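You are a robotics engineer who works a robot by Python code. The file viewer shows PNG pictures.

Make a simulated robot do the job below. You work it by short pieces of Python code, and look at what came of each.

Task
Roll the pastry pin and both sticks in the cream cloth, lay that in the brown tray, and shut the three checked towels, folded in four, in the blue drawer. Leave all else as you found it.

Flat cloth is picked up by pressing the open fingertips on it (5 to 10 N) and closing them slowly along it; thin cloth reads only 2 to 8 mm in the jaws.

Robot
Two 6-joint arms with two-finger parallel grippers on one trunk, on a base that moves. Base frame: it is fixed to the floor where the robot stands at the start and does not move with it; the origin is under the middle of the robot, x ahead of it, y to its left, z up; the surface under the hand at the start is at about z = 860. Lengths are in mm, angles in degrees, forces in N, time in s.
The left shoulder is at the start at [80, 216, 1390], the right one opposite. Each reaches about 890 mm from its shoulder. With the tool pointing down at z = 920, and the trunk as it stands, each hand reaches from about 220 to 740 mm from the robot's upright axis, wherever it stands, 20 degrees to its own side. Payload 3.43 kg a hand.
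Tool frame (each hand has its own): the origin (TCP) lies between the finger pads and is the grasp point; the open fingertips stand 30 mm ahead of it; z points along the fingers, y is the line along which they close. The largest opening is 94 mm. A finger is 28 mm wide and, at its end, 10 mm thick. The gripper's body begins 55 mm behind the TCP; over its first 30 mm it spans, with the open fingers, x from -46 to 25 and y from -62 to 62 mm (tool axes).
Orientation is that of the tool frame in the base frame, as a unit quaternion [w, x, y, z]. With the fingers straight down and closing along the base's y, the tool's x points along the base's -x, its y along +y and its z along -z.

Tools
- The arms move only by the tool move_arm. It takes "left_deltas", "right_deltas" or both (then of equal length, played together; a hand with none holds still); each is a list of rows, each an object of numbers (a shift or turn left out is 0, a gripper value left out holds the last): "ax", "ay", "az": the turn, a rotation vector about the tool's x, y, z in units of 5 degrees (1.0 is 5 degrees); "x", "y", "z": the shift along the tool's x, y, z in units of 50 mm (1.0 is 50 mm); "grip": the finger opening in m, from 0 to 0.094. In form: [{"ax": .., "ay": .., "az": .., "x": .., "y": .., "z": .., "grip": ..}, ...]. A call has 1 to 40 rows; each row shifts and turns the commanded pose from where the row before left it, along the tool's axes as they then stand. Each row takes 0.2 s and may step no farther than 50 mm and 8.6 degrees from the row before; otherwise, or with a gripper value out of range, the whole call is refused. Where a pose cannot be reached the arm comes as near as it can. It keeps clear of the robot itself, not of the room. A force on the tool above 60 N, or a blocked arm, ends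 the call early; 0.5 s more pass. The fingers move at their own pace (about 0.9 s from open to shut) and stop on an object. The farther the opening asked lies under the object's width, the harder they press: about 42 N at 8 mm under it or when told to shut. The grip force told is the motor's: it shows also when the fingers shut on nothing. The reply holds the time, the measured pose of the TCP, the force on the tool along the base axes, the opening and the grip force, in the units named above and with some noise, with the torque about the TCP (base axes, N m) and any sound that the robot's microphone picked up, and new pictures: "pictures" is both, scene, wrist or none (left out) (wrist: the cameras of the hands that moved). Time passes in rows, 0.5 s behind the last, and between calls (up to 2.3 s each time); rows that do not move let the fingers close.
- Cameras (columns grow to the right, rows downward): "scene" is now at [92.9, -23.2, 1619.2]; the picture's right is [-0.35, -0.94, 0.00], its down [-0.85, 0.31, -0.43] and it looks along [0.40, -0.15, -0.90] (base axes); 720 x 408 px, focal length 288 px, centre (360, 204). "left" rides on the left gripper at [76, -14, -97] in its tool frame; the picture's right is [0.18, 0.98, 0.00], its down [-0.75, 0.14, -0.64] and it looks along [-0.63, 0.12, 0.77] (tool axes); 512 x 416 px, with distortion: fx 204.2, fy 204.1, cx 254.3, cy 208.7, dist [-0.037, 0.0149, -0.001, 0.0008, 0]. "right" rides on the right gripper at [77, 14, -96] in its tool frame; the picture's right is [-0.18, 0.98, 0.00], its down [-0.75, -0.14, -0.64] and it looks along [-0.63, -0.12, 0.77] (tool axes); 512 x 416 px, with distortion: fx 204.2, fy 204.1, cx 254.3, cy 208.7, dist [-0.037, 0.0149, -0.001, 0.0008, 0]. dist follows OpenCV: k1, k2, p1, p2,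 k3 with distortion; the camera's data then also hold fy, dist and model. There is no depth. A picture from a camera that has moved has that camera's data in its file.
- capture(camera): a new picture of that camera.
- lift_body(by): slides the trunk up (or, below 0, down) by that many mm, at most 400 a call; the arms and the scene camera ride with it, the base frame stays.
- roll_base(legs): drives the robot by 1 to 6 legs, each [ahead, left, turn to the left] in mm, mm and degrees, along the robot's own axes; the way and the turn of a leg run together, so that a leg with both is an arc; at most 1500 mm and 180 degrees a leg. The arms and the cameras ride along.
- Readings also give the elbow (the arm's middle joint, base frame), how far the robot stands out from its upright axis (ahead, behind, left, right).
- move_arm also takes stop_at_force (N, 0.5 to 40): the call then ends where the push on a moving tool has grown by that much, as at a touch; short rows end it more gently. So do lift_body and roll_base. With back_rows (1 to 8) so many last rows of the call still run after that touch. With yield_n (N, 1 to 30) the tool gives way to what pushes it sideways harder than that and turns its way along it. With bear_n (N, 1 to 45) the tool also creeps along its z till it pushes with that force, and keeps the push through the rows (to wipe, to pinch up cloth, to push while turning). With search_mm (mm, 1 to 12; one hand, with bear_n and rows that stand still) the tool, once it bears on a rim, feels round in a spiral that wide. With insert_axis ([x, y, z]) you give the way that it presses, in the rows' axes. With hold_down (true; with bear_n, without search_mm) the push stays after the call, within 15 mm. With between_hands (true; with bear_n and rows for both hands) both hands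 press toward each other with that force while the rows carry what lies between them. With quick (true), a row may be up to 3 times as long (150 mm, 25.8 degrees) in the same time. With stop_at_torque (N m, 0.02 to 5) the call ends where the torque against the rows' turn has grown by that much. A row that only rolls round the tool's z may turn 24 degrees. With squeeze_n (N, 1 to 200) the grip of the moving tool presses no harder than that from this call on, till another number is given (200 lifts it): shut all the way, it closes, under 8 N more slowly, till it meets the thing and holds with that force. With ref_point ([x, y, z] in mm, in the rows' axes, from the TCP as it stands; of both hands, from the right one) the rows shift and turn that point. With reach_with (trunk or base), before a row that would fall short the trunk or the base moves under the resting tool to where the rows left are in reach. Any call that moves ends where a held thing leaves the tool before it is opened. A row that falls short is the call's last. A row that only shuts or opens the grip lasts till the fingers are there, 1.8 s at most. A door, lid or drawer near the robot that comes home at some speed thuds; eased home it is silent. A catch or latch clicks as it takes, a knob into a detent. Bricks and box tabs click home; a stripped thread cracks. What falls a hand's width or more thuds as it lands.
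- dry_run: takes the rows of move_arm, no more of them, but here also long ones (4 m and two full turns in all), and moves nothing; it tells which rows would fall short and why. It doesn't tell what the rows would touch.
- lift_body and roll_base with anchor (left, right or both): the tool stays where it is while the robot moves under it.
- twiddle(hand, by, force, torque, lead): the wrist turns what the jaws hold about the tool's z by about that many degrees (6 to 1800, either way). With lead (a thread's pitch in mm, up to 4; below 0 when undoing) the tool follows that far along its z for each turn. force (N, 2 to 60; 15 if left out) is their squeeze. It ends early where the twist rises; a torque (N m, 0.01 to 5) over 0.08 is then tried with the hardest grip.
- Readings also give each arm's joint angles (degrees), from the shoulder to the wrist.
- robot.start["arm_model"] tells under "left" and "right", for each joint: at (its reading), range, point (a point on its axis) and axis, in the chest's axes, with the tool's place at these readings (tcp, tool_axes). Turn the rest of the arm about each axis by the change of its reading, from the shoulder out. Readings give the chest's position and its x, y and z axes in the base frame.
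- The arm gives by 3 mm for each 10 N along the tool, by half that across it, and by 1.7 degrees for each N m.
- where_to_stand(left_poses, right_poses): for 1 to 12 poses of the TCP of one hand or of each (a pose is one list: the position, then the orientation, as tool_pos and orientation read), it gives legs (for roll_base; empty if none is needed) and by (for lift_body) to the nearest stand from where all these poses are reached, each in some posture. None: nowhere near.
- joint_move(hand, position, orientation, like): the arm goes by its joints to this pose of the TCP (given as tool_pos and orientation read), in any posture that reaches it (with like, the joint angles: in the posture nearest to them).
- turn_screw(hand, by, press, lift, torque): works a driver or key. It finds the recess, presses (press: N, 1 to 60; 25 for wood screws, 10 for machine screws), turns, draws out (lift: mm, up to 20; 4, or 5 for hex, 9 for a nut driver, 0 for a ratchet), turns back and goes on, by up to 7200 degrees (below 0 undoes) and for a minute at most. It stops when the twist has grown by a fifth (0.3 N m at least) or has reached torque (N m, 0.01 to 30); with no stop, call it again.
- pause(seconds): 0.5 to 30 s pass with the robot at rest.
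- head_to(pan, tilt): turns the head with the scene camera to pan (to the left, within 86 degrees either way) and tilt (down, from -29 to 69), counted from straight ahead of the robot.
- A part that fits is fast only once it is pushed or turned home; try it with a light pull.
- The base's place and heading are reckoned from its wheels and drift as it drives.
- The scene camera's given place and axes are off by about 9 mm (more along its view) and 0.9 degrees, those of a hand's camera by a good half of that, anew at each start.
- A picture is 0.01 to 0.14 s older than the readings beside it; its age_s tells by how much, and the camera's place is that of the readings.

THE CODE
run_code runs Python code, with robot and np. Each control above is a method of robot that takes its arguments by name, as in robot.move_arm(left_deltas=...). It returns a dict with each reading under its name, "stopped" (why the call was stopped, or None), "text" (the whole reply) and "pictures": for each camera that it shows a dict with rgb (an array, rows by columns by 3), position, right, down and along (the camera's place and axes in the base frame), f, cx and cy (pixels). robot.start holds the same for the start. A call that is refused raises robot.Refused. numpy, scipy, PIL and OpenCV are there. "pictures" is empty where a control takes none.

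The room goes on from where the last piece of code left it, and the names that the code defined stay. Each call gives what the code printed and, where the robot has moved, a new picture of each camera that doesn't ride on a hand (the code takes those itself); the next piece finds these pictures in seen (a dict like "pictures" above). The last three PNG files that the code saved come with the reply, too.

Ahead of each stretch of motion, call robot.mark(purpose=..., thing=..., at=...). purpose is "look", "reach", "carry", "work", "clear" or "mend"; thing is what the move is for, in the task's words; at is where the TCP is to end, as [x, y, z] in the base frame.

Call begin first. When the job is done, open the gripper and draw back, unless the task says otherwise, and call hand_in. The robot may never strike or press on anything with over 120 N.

Request:
begin()

```text
The code runs in /workdir/runs/start0.
clock: 0.0
left_tool_pos: [449.1, 103.4, 892.0]
left_orientation: [0.0, 0.0, 1.0, 0.001]
left_ft_force: [0.0, 0.0, 0.0]
left_moment: [0.0, 0.0, 0.0]
left_width: 94.1
left_gripper_force: 0.0
left_joint angles: [-16.9, 5.7, 0.0, 102.5, -0.1, -108.3, 16.9]
left_elbow: [149.0, 194.0, 1033.0]
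right_tool_pos: [470.0, -263.2, 925.5]
right_orientation: [0.0, 0.0, 1.0, 0.0]
right_ft_force: [0.0, 0.0, 0.0]
right_moment: [0.0, 0.0, 0.0]
right_width: 94.1
right_gripper_force: 0.0
right_joint angles: [6.9, 8.0, 0.0, 105.8, 0.0, -113.8, -6.9]
right_elbow: [167.0, -226.0, 1037.0]
trunk travel left (down, up): [-722.0, 118.0]
robot x, y, heading: [-3.0, 1.0, 0.1]
stands out: [520.0, 330.0, 300.0, 320.0]
chest position: [0.3, -0.0, 1390.1]
chest axes: [[1.0, 0.0, -0.0002], [0.0, 1.0, 0.0], [0.0002, 0.0, 1.0]]
head pan, tilt: [-20.3, 64.5]
at 0 s; pictures: scene
```

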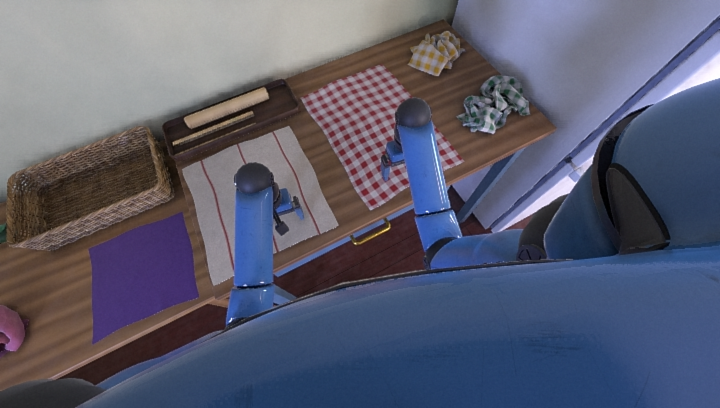

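```python
import numpy as np, cv2, json
from PIL import Image
print({k:(v if k not in('pictures',) else list(v.keys())) for k,v in robot.start.items() if k!='text'})
r=robot.capture(camera='scene')
print(r.keys())
p=r['pictures']['scene']
print({k:v for k,v in p.items() if k!='rgb'})
S0=p
Image.fromarray(p['rgb']).resize((2160,1224),Image.LANCZOS).save('scene.png')
L0=robot.capture(camera='left')['pictures']['left']
R0=robot.capture(camera='right')['pictures']['right']
print({k:v for k,v in L0.items() if k!='rgb'})
Image.fromarray(L0['rgb']).resize((1024,832),Image.LANCZOS).save('left.png')
Image.fromarray(R0['rgb']).resize((1024,832),Image.LANCZOS).save('right.png')
```

```text
{'stopped': None, 'clock': 0.0, 'left_tool_pos': [449.1, 103.4, 892.0], 'left_orientation': [0.0, 0.0, 1.0, 0.001], 'left_ft_force': [0.0, 0.0, 0.0], 'left_moment': [0.0, 0.0, 0.0], 'left_width': 94.1, 'left_gripper_force': 0.0, 'left_joint angles': [-16.9, 5.7, 0.0, 102.5, -0.1, -108.3, 16.9], 'left_elbow': [149.0, 194.0, 1033.0], 'right_tool_pos': [470.0, -263.2, 925.5], 'right_orientation': [0.0, 0.0, 1.0, 0.0], 'right_ft_force': [0.0, 0.0, 0.0], 'right_moment': [0.0, 0.0, 0.0], 'right_width': 94.1, 'right_gripper_force': 0.0, 'right_joint angles': [6.9, 8.0, 0.0, 105.8, 0.0, -113.8, -6.9], 'right_elbow': [167.0, -226.0, 1037.0], 'trunk travel left (down, up)': [-722.0, 118.0], 'robot x, y, heading': [-3.0, 1.0, 0.1], 'stands out': [520.0, 330.0, 300.0, 320.0], 'chest position': [0.3, -0.0, 1390.1], 'chest axes': [[1.0, 0.0, -0.0002], [0.0, 1.0, 0.0], [0.0002, 0.0, 1.0]], 'head pan, tilt': [-20.3, 64.5], 'pictures': ['scene', 'right', 'left'], 'arm_model': {'left': {'at': [-16.94, 5.66, 0.0, 102.53, -0.06, -108.25, 16.92], 'range': [[-107.0, 107.0], [-66.0, 124.0], [0.0, 0.0], [2.0, 147.0], [-164.0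, 164.0], [-115.0, 115.0], [-172.0, 172.0]], 'point': [[79.7, 215.7, 102.1], [79.7, 215.7, 0.2], [90.0, 212.5, -108.0], [149.2, 194.5, -356.8], [252.6, 163.0, -360.2], [448.9, 103.3, -292.7], [448.8, 103.3, -362.7]], 'axis': [[-0.0002, 0.0, 1.0], [-0.2913, -0.9566, 0.0], [0.0, 0.0, 0.0], [-0.2913, -0.9566, 0.0], [-0.9087, 0.2767, -0.3125], [-0.291, -0.9567, -0.001], [0.0005, -0.0012, 1.0]], 'slides': [False, False, False, False, False, False, False], 'tcp': [448.8, 103.5, -497.7], 'tool_axes': [[-1.0, -0.0001, 0.0005], [-0.0001, 1.0, 0.0012], [-0.0005, 0.0012, -1.0]]}, 'right': {'at': [6.95, 8.02, 0.0, 105.77, -0.01, -113.8, -6.94], 'range': [[-107.0, 107.0], [-66.0, 124.0], [0.0, 0.0], [2.0, 147.0], [-164.0, 164.0], [-115.0, 115.0], [-172.0, 172.0]], 'point': [[79.7, -215.6, 102.1], [79.7, -215.6, 0.2], [94.8, -217.4, -107.4], [166.4, -226.1, -353.5], [273.5, -239.2, -346.3], [469.6, -263.1, -259.2], [469.6, -263.1, -329.2]], 'axis': [[0.0002, 0.0, -1.0], [-0.1209, -0.9927, 0.0], [0.0, 0.0, 0.0], [-0.1209, -0.9927, 0.0], [0.9082, -0.1107, 0.4036], [-0.121, -0.9926, 0.0002], [0.0, -0.0002, -1.0]], 'slides': [False, False, False, False, False, False, False], 'tcp': [469.6, -263.1, -464.2], 'tool_axes': [[-1.0, 0.0003, 0.0], [0.0003, 1.0, -0.0002], [0.0, -0.0002, -1.0]]}}}
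dict_keys(['stopped', 'text', 'taken', 'pictures'])
{'position': array([  92.9,  -23.2, 1619.2]), 'right': array([-0.3468, -0.9379,  0.    ]), 'down': array([-0.8469,  0.3131, -0.4297]), 'along': array([ 0.403 , -0.1491, -0.903 ]), 'f': 287.5, 'cx': 360.0, 'cy': 204.0, 'age_s': 0.093}
{'position': array([372.6,  88.4, 988. ]), 'right': array([-0.1834,  0.983 ,  0.0015]), 'down': array([0.7541, 0.1397, 0.6416]), 'along': array([ 0.6306,  0.1188, -0.767 ]), 'f': 204.2, 'cx': 254.3, 'cy': 208.7, 'fy': 204.1, 'dist': array([-0.037 ,  0.0149, -0.001 ,  0.0008,  0.    ]), 'model': 'radial', 'age_s': 0.079}
at 0 s; pictures: left.png, right.png
```

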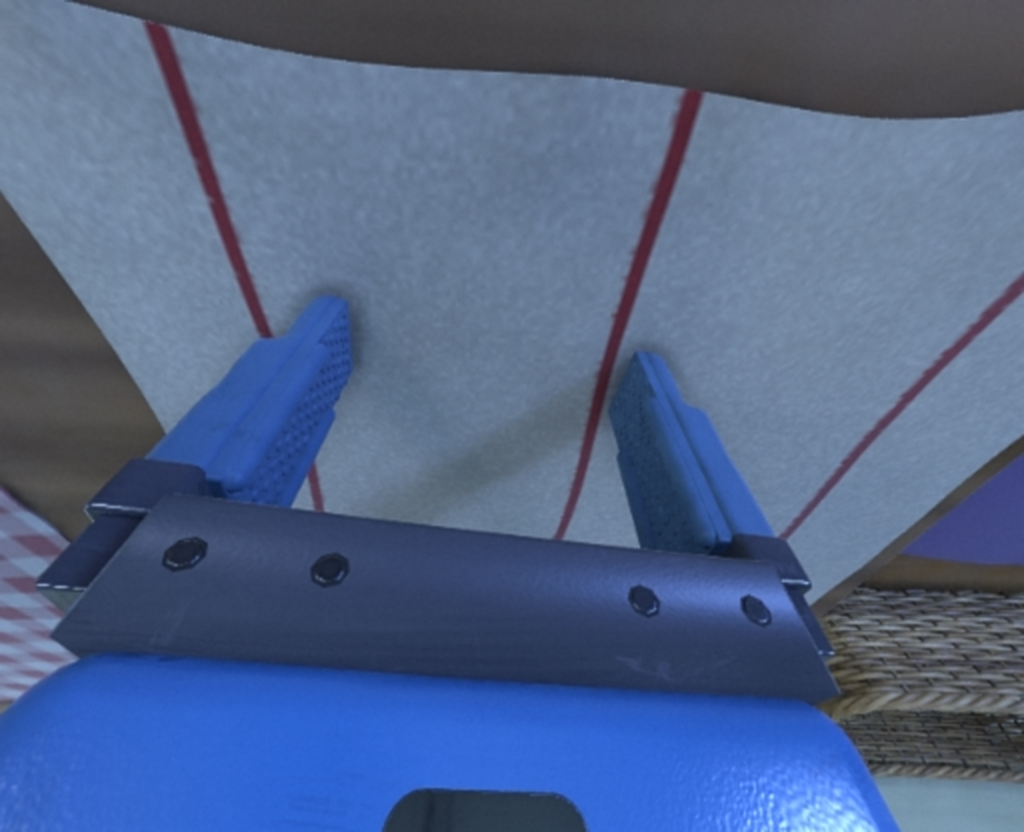

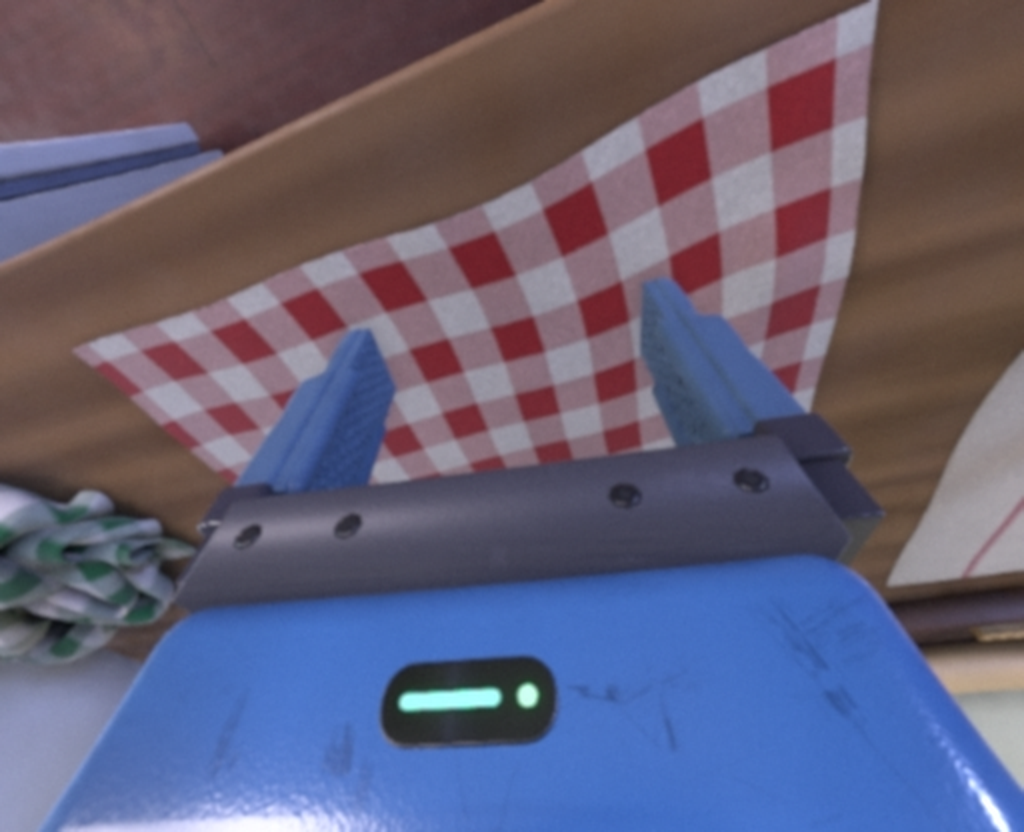

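View /workdir/runs/start0/scene.png

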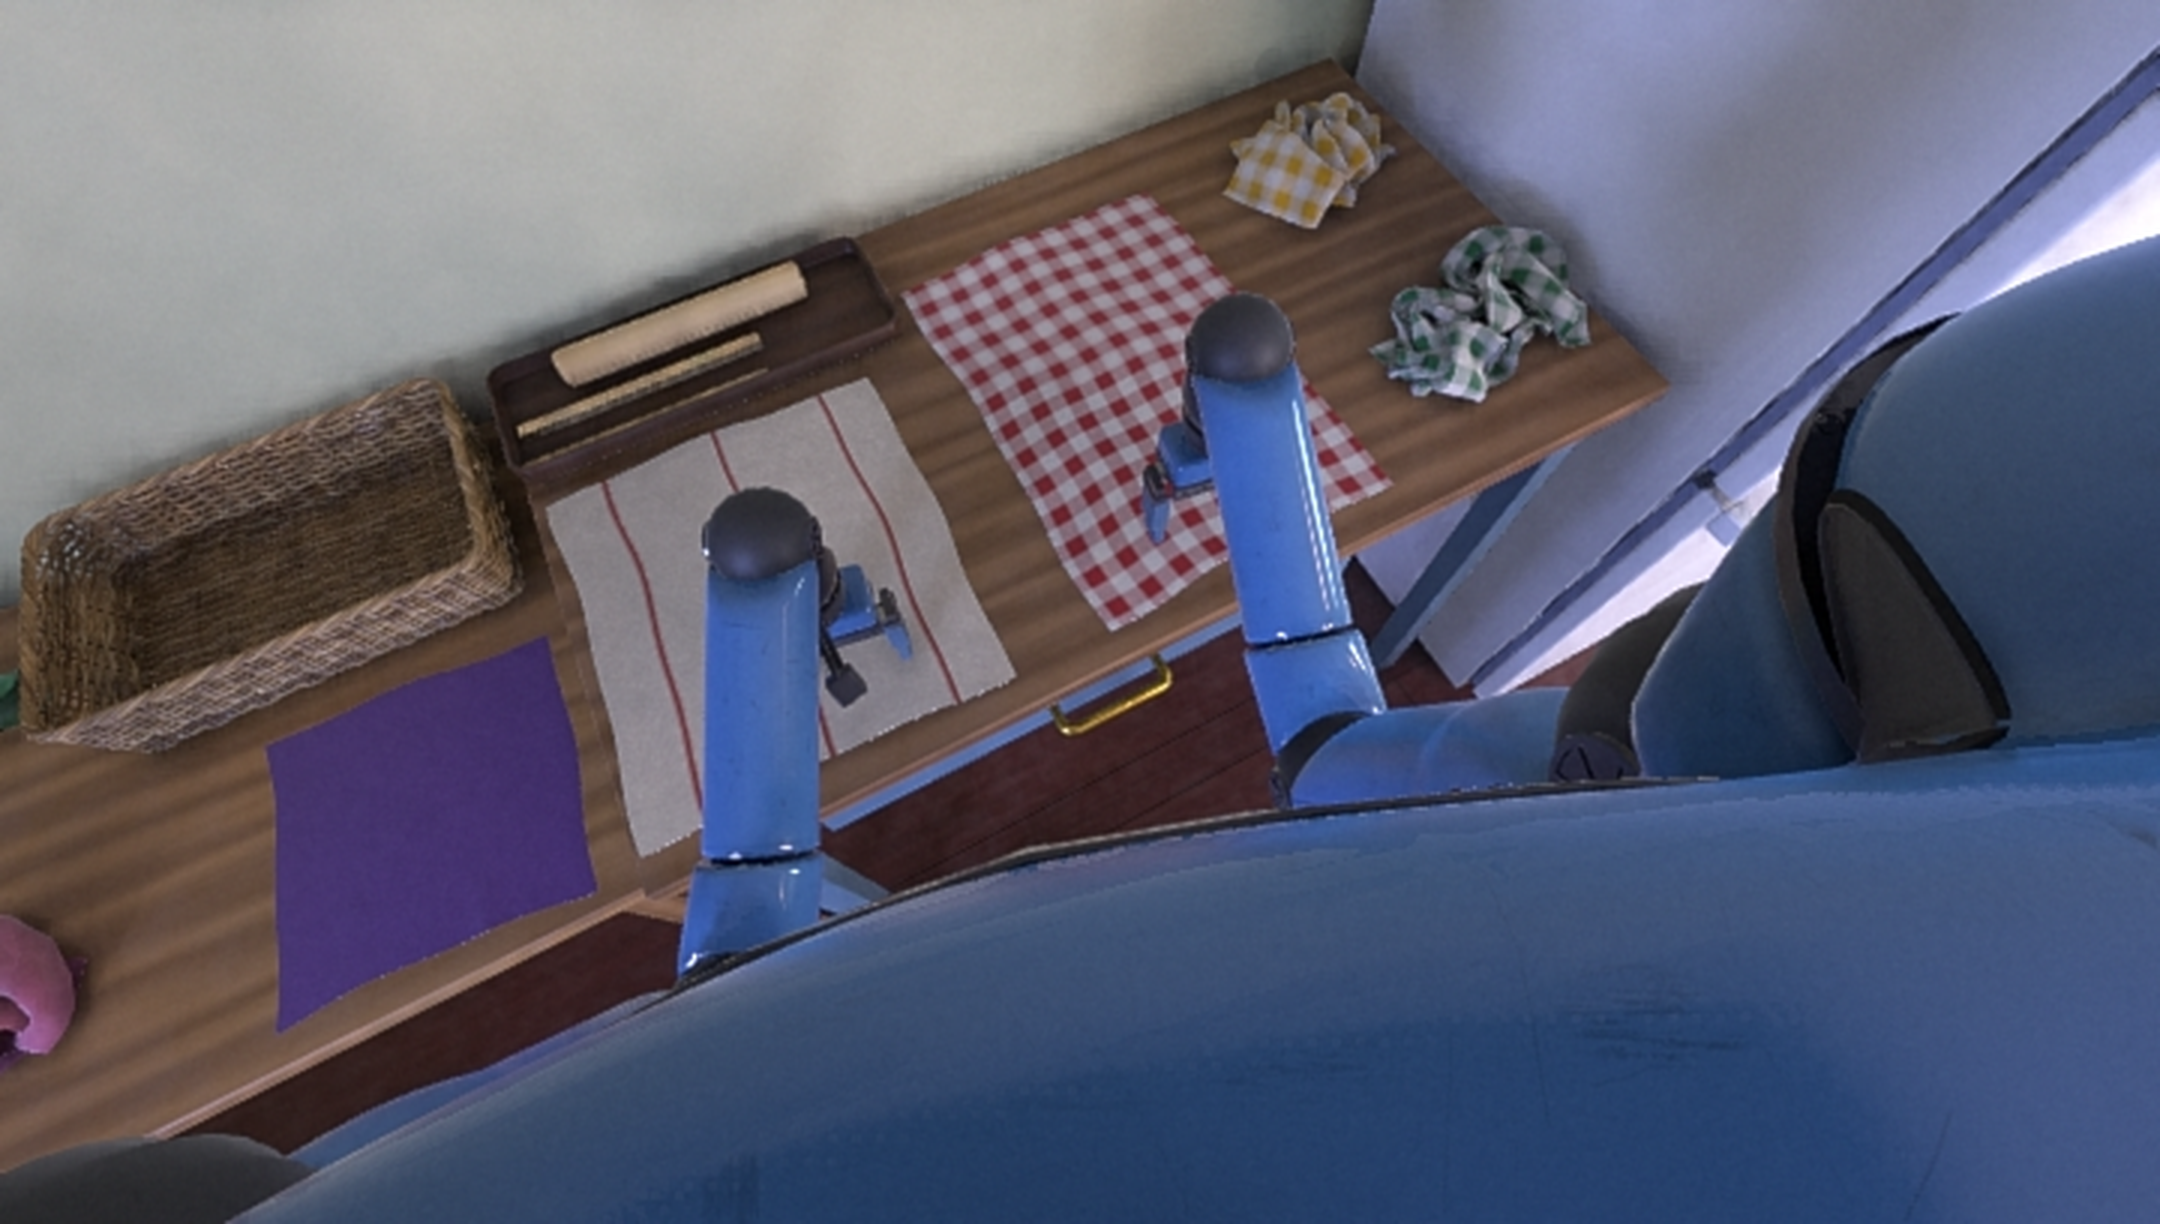

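```python
from scipy.spatial.transform import Rotation as Rot
from PIL import ImageDraw
def proj(p,P):
    P=np.asarray(P,float); d=P-p['position']
    x=d@p['right']; y=d@p['down']; z=d@p['along']
    z=np.where(z<1e-3,np.nan,z)
    a=x/z;b=y/z
    if 'dist' in p and p['dist'] is not None:
        k1,k2,p1,p2,k3=p['dist']; r2=a*a+b*b
        r2=np.where(r2>6,np.nan,r2)
        s=1+k1*r2+k2*r2*r2+k3*r2**3
        a,b=a*s+2*p1*a*b+p2*(r2+2*a*a), b*s+p1*(r2+2*b*b)+2*p2*a*b
    return np.stack([p['cx']+p['f']*a,p['cy']+p.get('fy',p['f'])*b],-1)
def ray(p,u,v):
    a=(u-p['cx'])/p['f'];b=(v-p['cy'])/p.get('fy',p['f'])
    if 'dist' in p and p['dist'] is not None:
        K=np.array([[p['f'],0,p['cx']],[0,p.get('fy',p['f']),p['cy']],[0,0,1]])
        a,b=cv2.undistortPoints(np.array([[[u,v]]],float),K,np.array(p['dist'],float))[0,0]
    d=p['right']*a+p['down']*b+p['along']
    return d/np.linalg.norm(d)
def hit(p,u,v,z=860):
    d=ray(p,u,v); t=(z-p['position'][2])/d[2]
    return p['position']+t*d
def ortho(p,xr=(250,850),yr=(-900,700),z=860,s=1.2,grid=50,name=None,pts=None):
    H=int((xr[1]-xr[0])*s);W=int((yr[1]-yr[0])*s)
    X=xr[1]-(np.arange(H)+.5)/s; Y=yr[1]-(np.arange(W)+.5)/s
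    P=np.stack(list(np.meshgrid(X,Y,indexing='ij'))+[np.full((H,W),z)],-1)
    uv=np.nan_to_num(proj(p,P),nan=-100).astype(np.float32)-0.5*(0 if 'dist' in p else 1)
    im=cv2.remap(p['rgb'],uv[...,0],uv[...,1],cv2.INTER_CUBIC)
    if name is None: return im
    I=Image.fromarray(im); D=ImageDraw.Draw(I,'RGBA')
    if grid:
        for x in range(int(np.ceil(xr[0]/grid))*grid,int(xr[1])+1,grid):
            r=(xr[1]-x)*s; D.line([(0,r),(W,r)],fill=(0,255,255,70 if x%100 else 120)); D.text((2,r+1),str(x),fill=(255,255,0,255))
        for y in range(int(np.ceil(yr[0]/grid))*grid,int(yr[1])+1,grid):
            c=(yr[1]-y)*s; D.line([(c,0),(c,H)],fill=(0,255,255,70 if y%100 else 120)); D.text((c+2,2),str(y),fill=(255,255,0,255))
    if pts is not None:
        for q in pts:
            c=(yr[1]-q[1])*s;r=(xr[1]-q[0])*s; D.ellipse([c-3,r-3,c+3,r+3],outline=(255,0,255,255))
    I.save(name); return im
_=ortho(S0,name='o.png')
_=ortho(S0,xr=(280,830),yr=(-150,350),s=2.4,name='o1.png')
_=ortho(S0,xr=(280,830),yr=(-850,-100),s=2.2,name='o2.png')
```

```text
at 0 s; pictures: o.png, o1.png, o2.png
```

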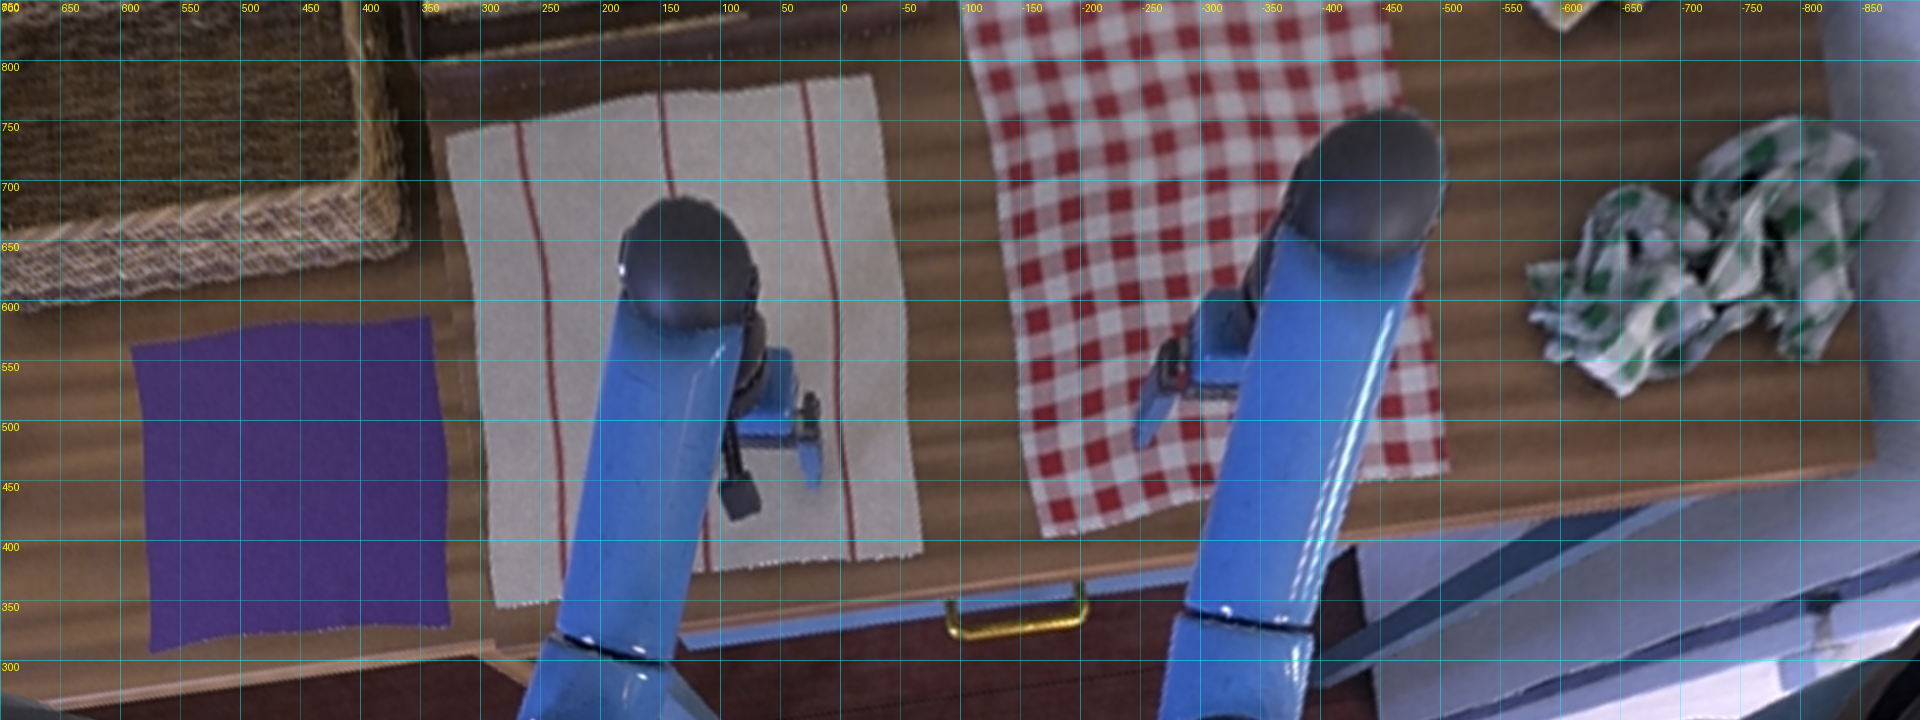

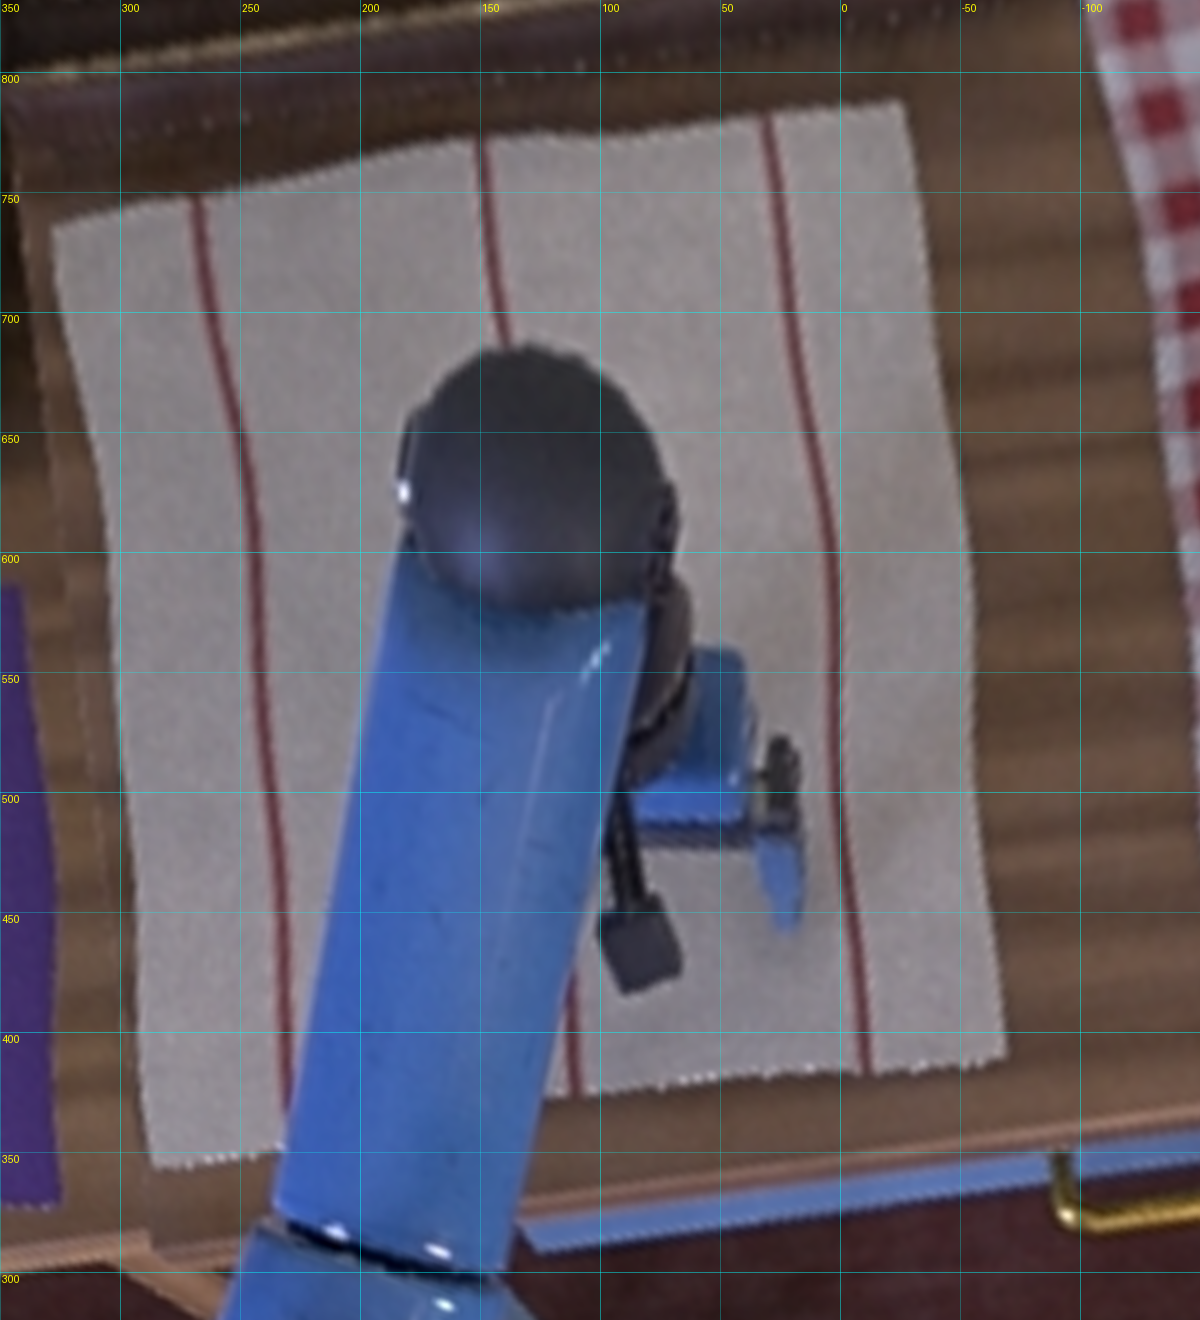

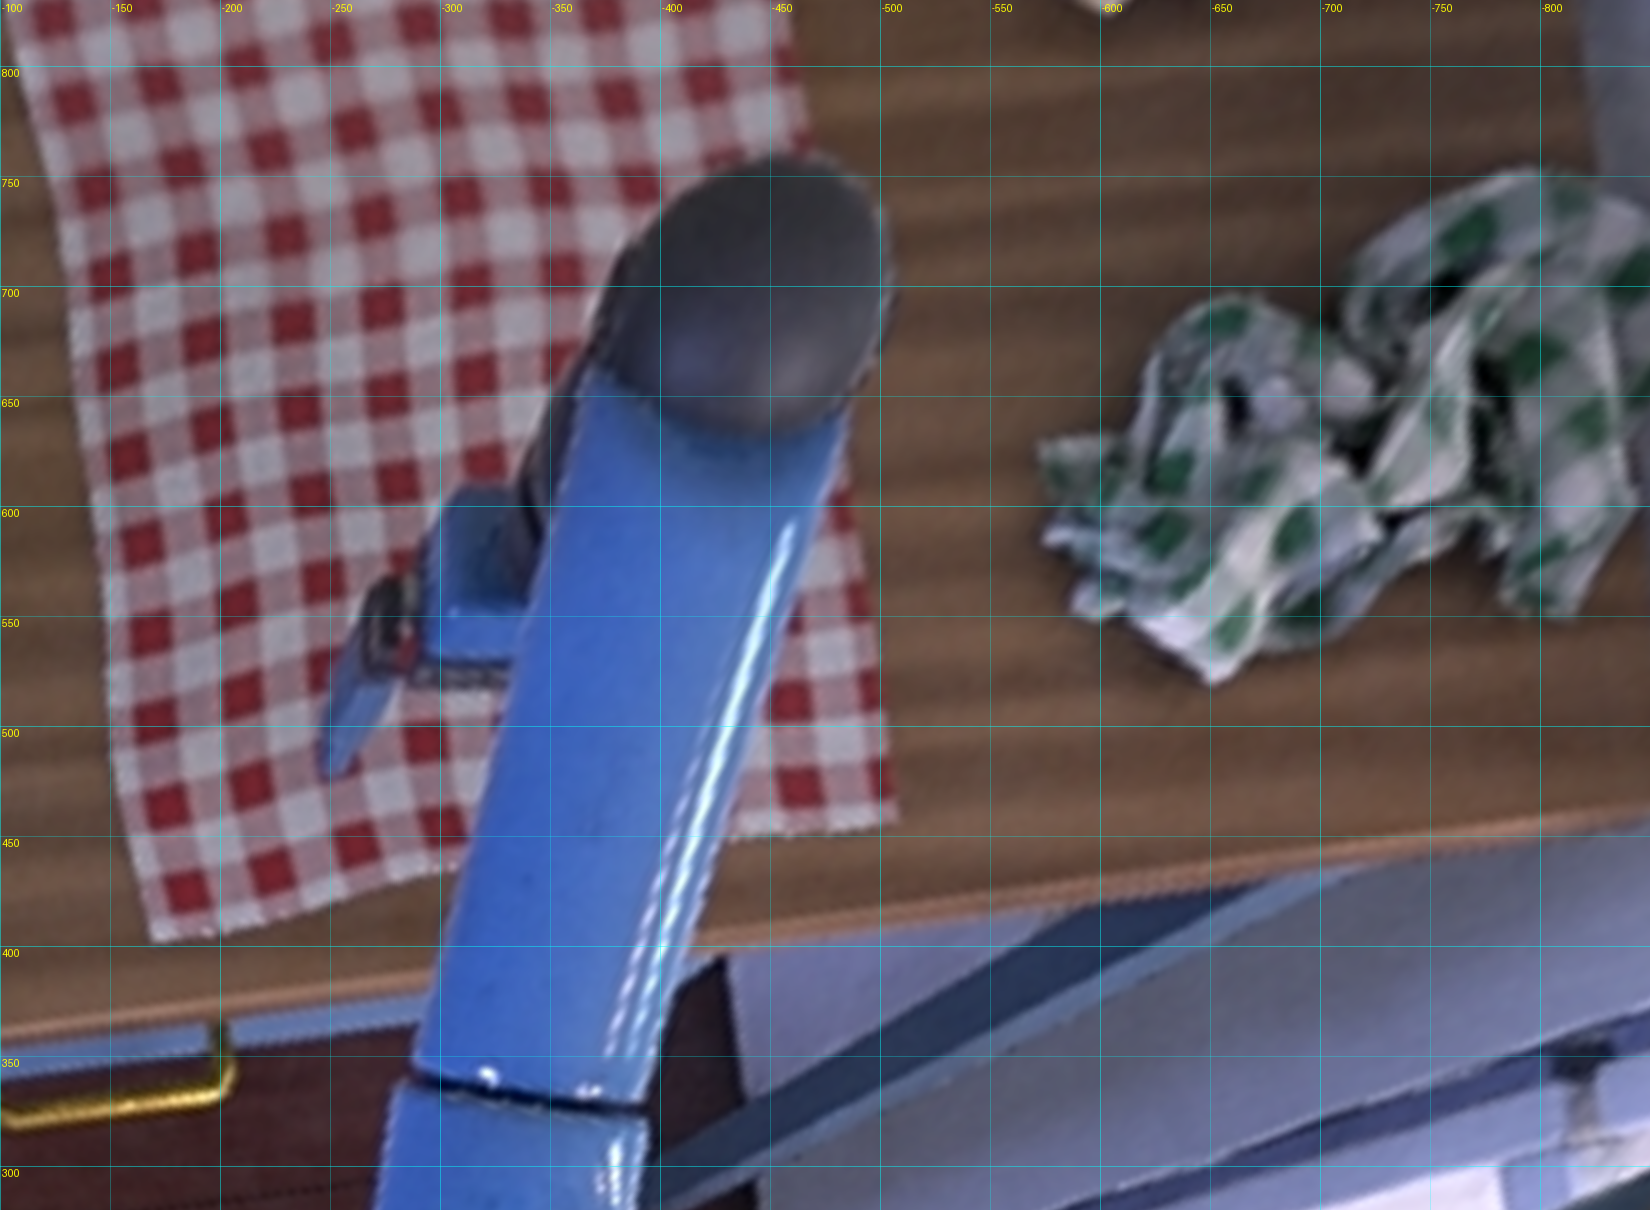

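```python
def q2R(q): return Rot.from_quat([q[1],q[2],q[3],q[0]]).as_matrix()
def R2q(R):
    q=Rot.from_matrix(R).as_quat(); return [float(q[3]),float(q[0]),float(q[1]),float(q[2])]
st=robot.start
def crop(p,box,k,name,pts=None,grid=10):
    x0,y0,x1,y1=box
    I=Image.fromarray(p['rgb']).crop(box).resize((int((x1-x0)*k),int((y1-y0)*k)),Image.BICUBIC)
    D=ImageDraw.Draw(I,'RGBA')
    off=0.5 if 'dist' in p else 0.0
    if grid:
        for x in range((x0//grid+1)*grid,x1,grid):
            D.line([((x+off-x0)*k,0),((x+off-x0)*k,8)],fill=(255,255,0,255)); D.text(((x+off-x0)*k+2,8),str(x),fill=(255,255,0,255))
        for y in range((y0//grid+1)*grid,y1,grid):
            D.line([(0,(y+off-y0)*k),(8,(y+off-y0)*k)],fill=(255,255,0,255)); D.text((10,(y+off-y0)*k-5),str(y),fill=(255,255,0,255))
    if pts is not None:
        for u,v in pts:
            if np.isnan(u): continue
            c=(u+off-x0)*k;r=(v+off-y0)*k; D.ellipse([c-3,r-3,c+3,r+3],outline=(255,0,255,255),width=2)
    if name: I.save(name)
    return I
def tips(h,r):
    R=q2R(r[h+'_orientation']);P=np.array(r[h+'_tool_pos']);w=r[h+'_width']/2
    return np.array([P+R@np.array([x,s*(w+dy),30]) for s in(-1,1) for x in(-7,7) for dy in (0,)])
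crop(L0,(100,120,400,300),5,'a.png',proj(L0,tips('left',st)),20)
crop(R0,(100,110,400,290),5,'b.png',proj(R0,tips('right',st)),20)
crop(S0,(250,130,430,250),9,'c.png',np.vstack([proj(S0,tips('left',st)),proj(S0,tips('right',st))]))
```

```text
at 0 s; pictures: a.png, b.png, c.png
```

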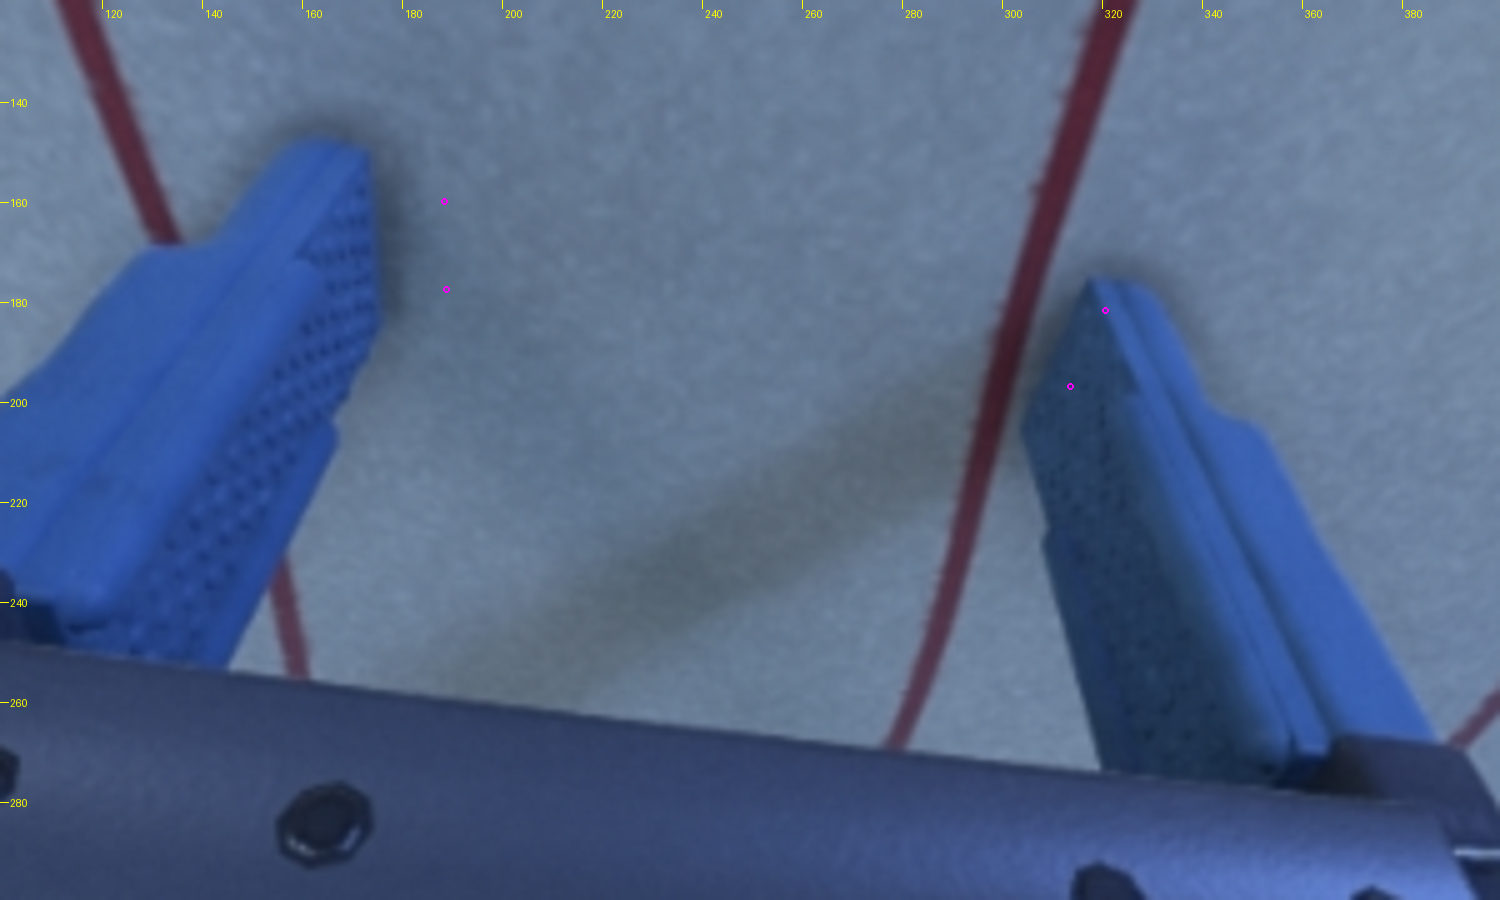

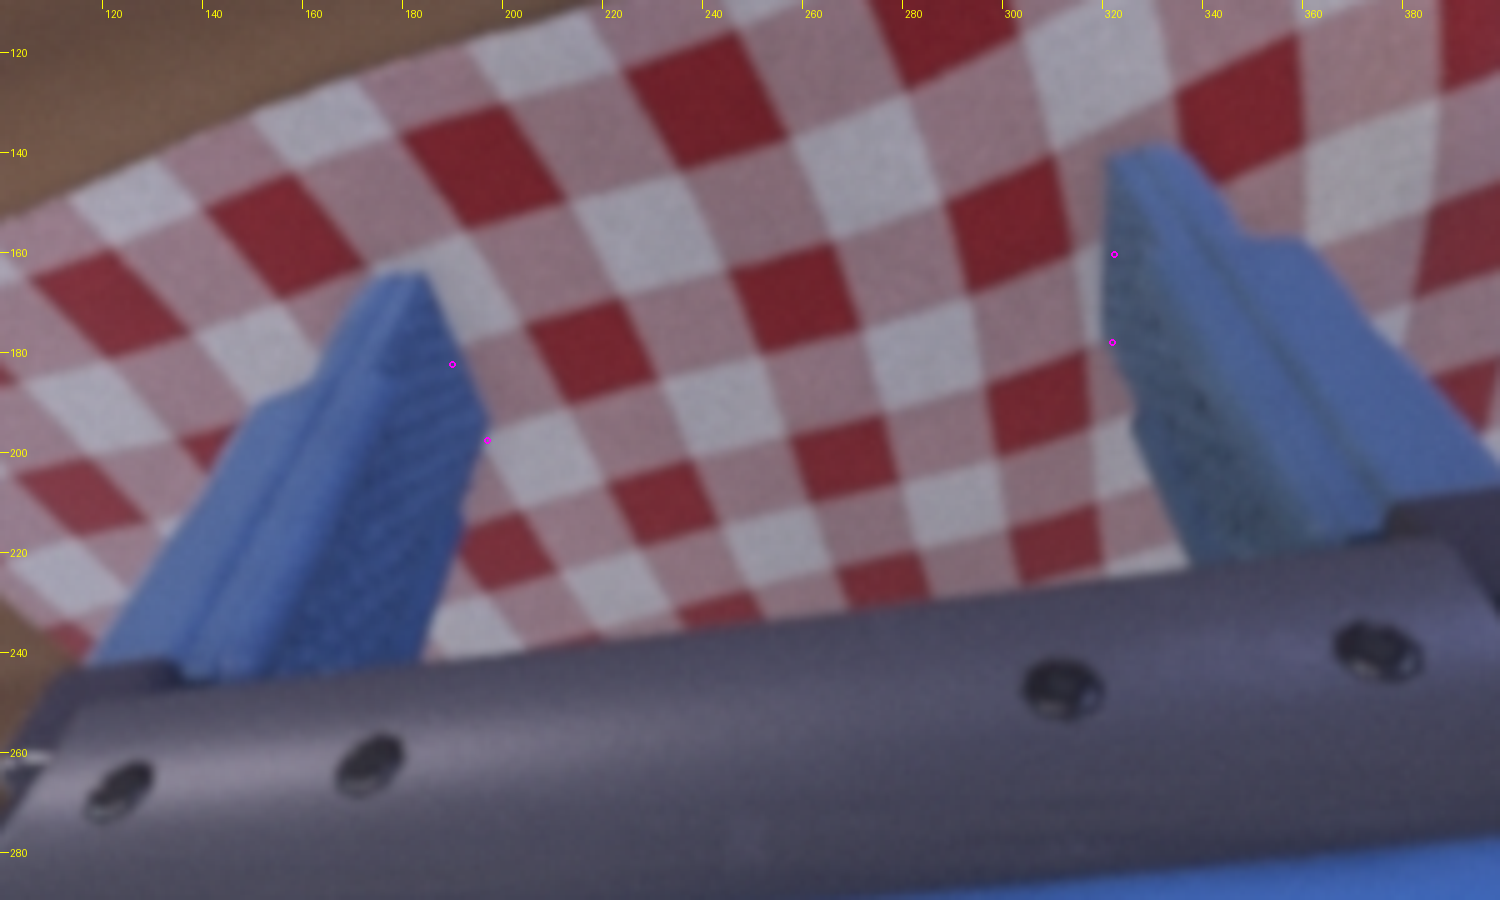

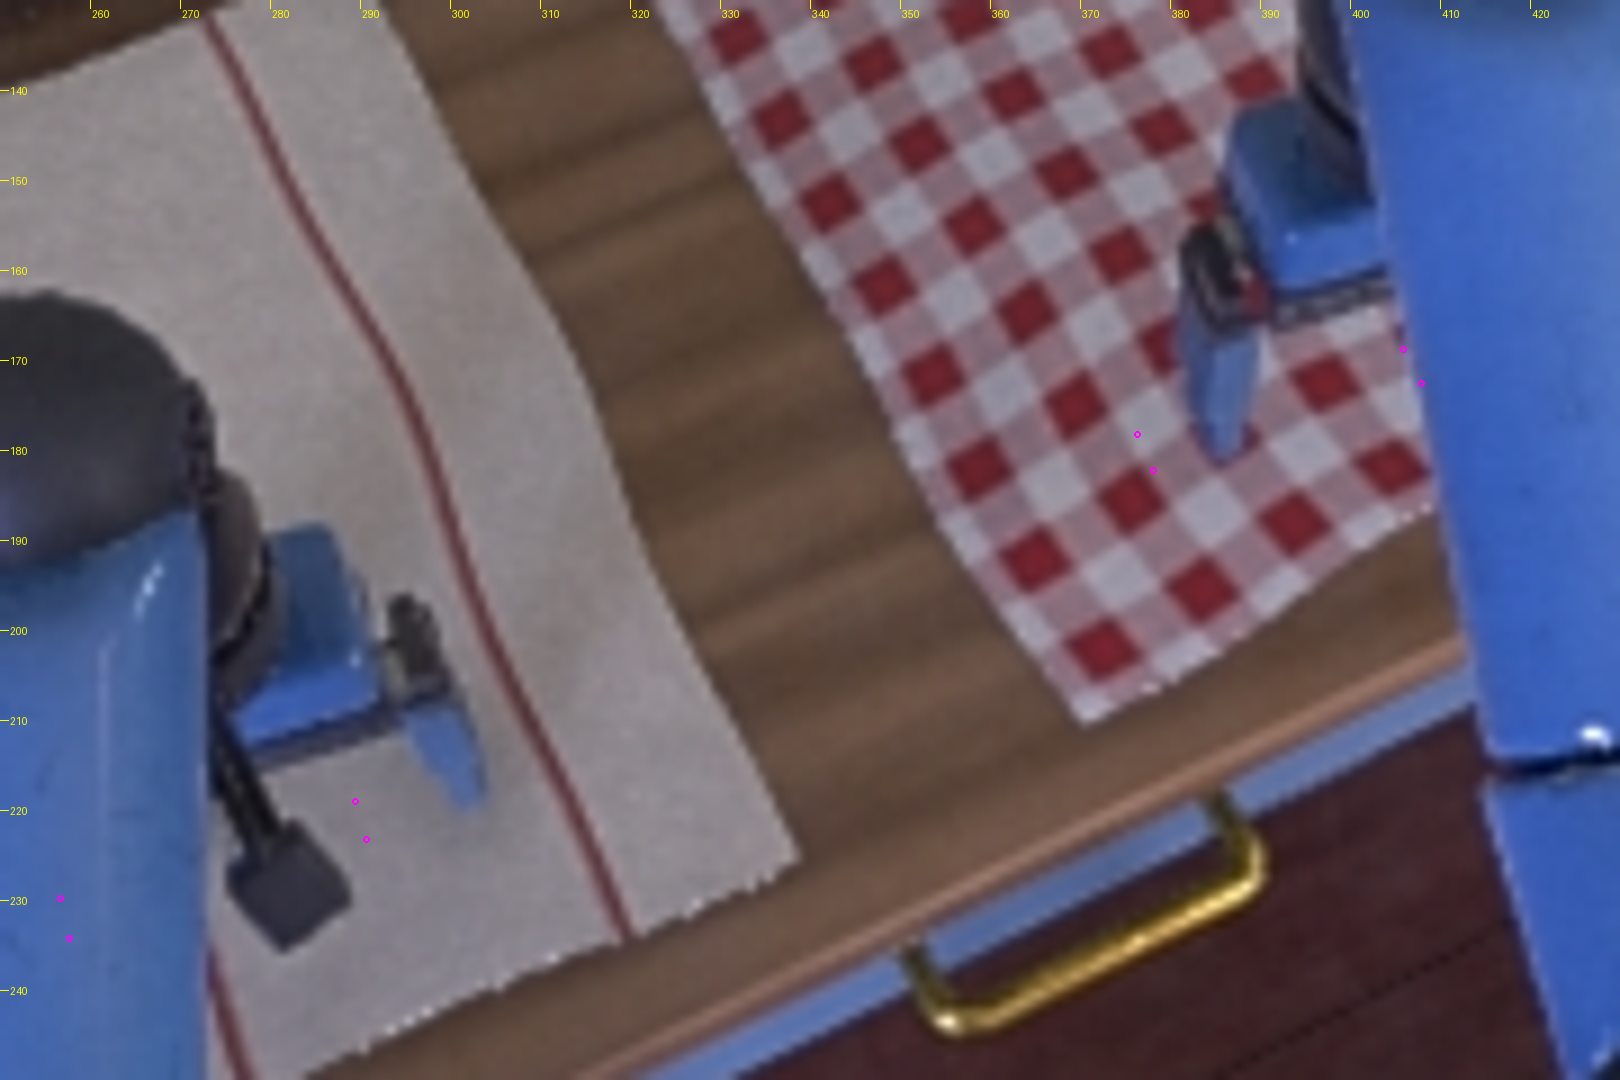

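```python
from scipy import ndimage as ndi
from scipy.optimize import least_squares
def redsq(p,amin=5,thr=0.45):
    im=p['rgb'].astype(float)
    r=(im[...,0]-im[...,1])/(im[...,0]+1)
    m=(r>thr)&(im[...,0]>70)&(im[...,2]>0.8*im[...,1])
    lab,n=ndi.label(m); out=[]
    for i in range(1,n+1):
        yy,xx=np.nonzero(lab==i)
        if len(yy)>=amin: out.append((xx.mean()+(0 if 'dist' in p else .5),yy.mean()+(0 if 'dist' in p else .5),len(yy)))
    return np.array(out)
a=redsq(S0,12); b=redsq(R0,40)
A=np.array([hit(S0,u,v) for u,v,_ in a]); B=np.array([hit(R0,u,v) for u,v,_ in b])
for x,X in zip(a,A):
    if X[0]<620 and X[1]<-100: print('S',x.round(1),X[:2].round(0))
for x,X in zip(b,B): print('R',x.round(1),X[:2].round(0))
_=ortho(L0,xr=(300,620),yr=(-100,350),s=2.5,name='a.png')
_=ortho(R0,xr=(300,620),yr=(-520,-70),s=2.5,name='b.png')
_=ortho(S0,xr=(650,1100),yr=(-900,400),s=1.5,name='c.png')
```

```text
S [389.4 139.1  17. ] [ 619. -321.]
S [379.2 144.4  22. ] [ 611. -281.]
S [368.5 149.4  22. ] [ 605. -242.]
S [442.8 152.5  23. ] [ 511. -460.]
S [358.1 155.2  24. ] [ 595. -203.]
S [374.6 158.4  24. ] [ 566. -247.]
S [348.3 161.8  25. ] [ 582. -165.]
S [449.6 161.7  25. ] [ 472. -464.]
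S [364.2 164.8  26. ] [ 554. -208.]
S [378.8 168.4  12. ] [ 526. -246.]
S [353.8 171.9  27. ] [ 541. -169.]
S [397.4 172.5  27. ] [ 493. -294.]
S [369.5 175.2  28. ] [ 513. -210.]
S [358.8 182.   28. ] [ 502. -171.]
S [404.7 182.1  29. ] [ 454. -301.]
S [375.8 185.6  32. ] [ 473. -215.]
S [393.8 188.3  33. ] [ 445. -262.]
S [365.  192.3  32. ] [ 463. -176.]
S [383.7 195.6  34. ] [ 433. -224.]
S [372.6 202.1  30. ] [ 425. -185.]
R [ 400.4   52.4 1036. ] [ 415. -160.]
R [339.4  80.7 845. ] [ 424. -197.]
R [287.7 109.8 664. ] [ 437. -233.]
R [400.6 110.8 608. ] [ 452. -150.]
R [241.1 130.  527. ] [ 445. -270.]
R [348.4 131.9 497. ] [ 462. -187.]
R [196.2 142.8 459. ] [ 448. -308.]
R [301.7 154.6 431. ] [ 474. -224.]
R [395.8 155.8 357. ] [ 490. -145.]
R [156.7 156.8 407. ] [ 453. -346.]
R [258.8 169.2 360. ] [ 481. -262.]
R [121.5 170.5 324. ] [ 459. -384.]
R [218.1 179.8 323. ] [ 485. -301.]
R [ 86.7 180.  254. ] [ 462. -423.]
R [307.5 190.4 274. ] [ 512. -220.]
R [ 58.4 188.9  91. ] [ 466. -457.]
R [393.9 187.3  77. ] [ 524. -138.]
R [268.5 201.4 233. ] [ 519. -259.]
R [115.6 208.9 174. ] [ 499. -417.]
R [232.4 210.1 212. ] [ 523. -297.]
R [ 89.1 216.7  63. ] [ 503. -453.]
R [311.  218.5 172. ] [ 550. -217.]
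R [200.4 220.  167. ] [ 530. -335.]
R [276.5 225.7 124. ] [ 554. -255.]
R [243.9 231.7  55. ] [ 557. -292.]
at 0 s; pictures: a.png, b.png, c.png
```

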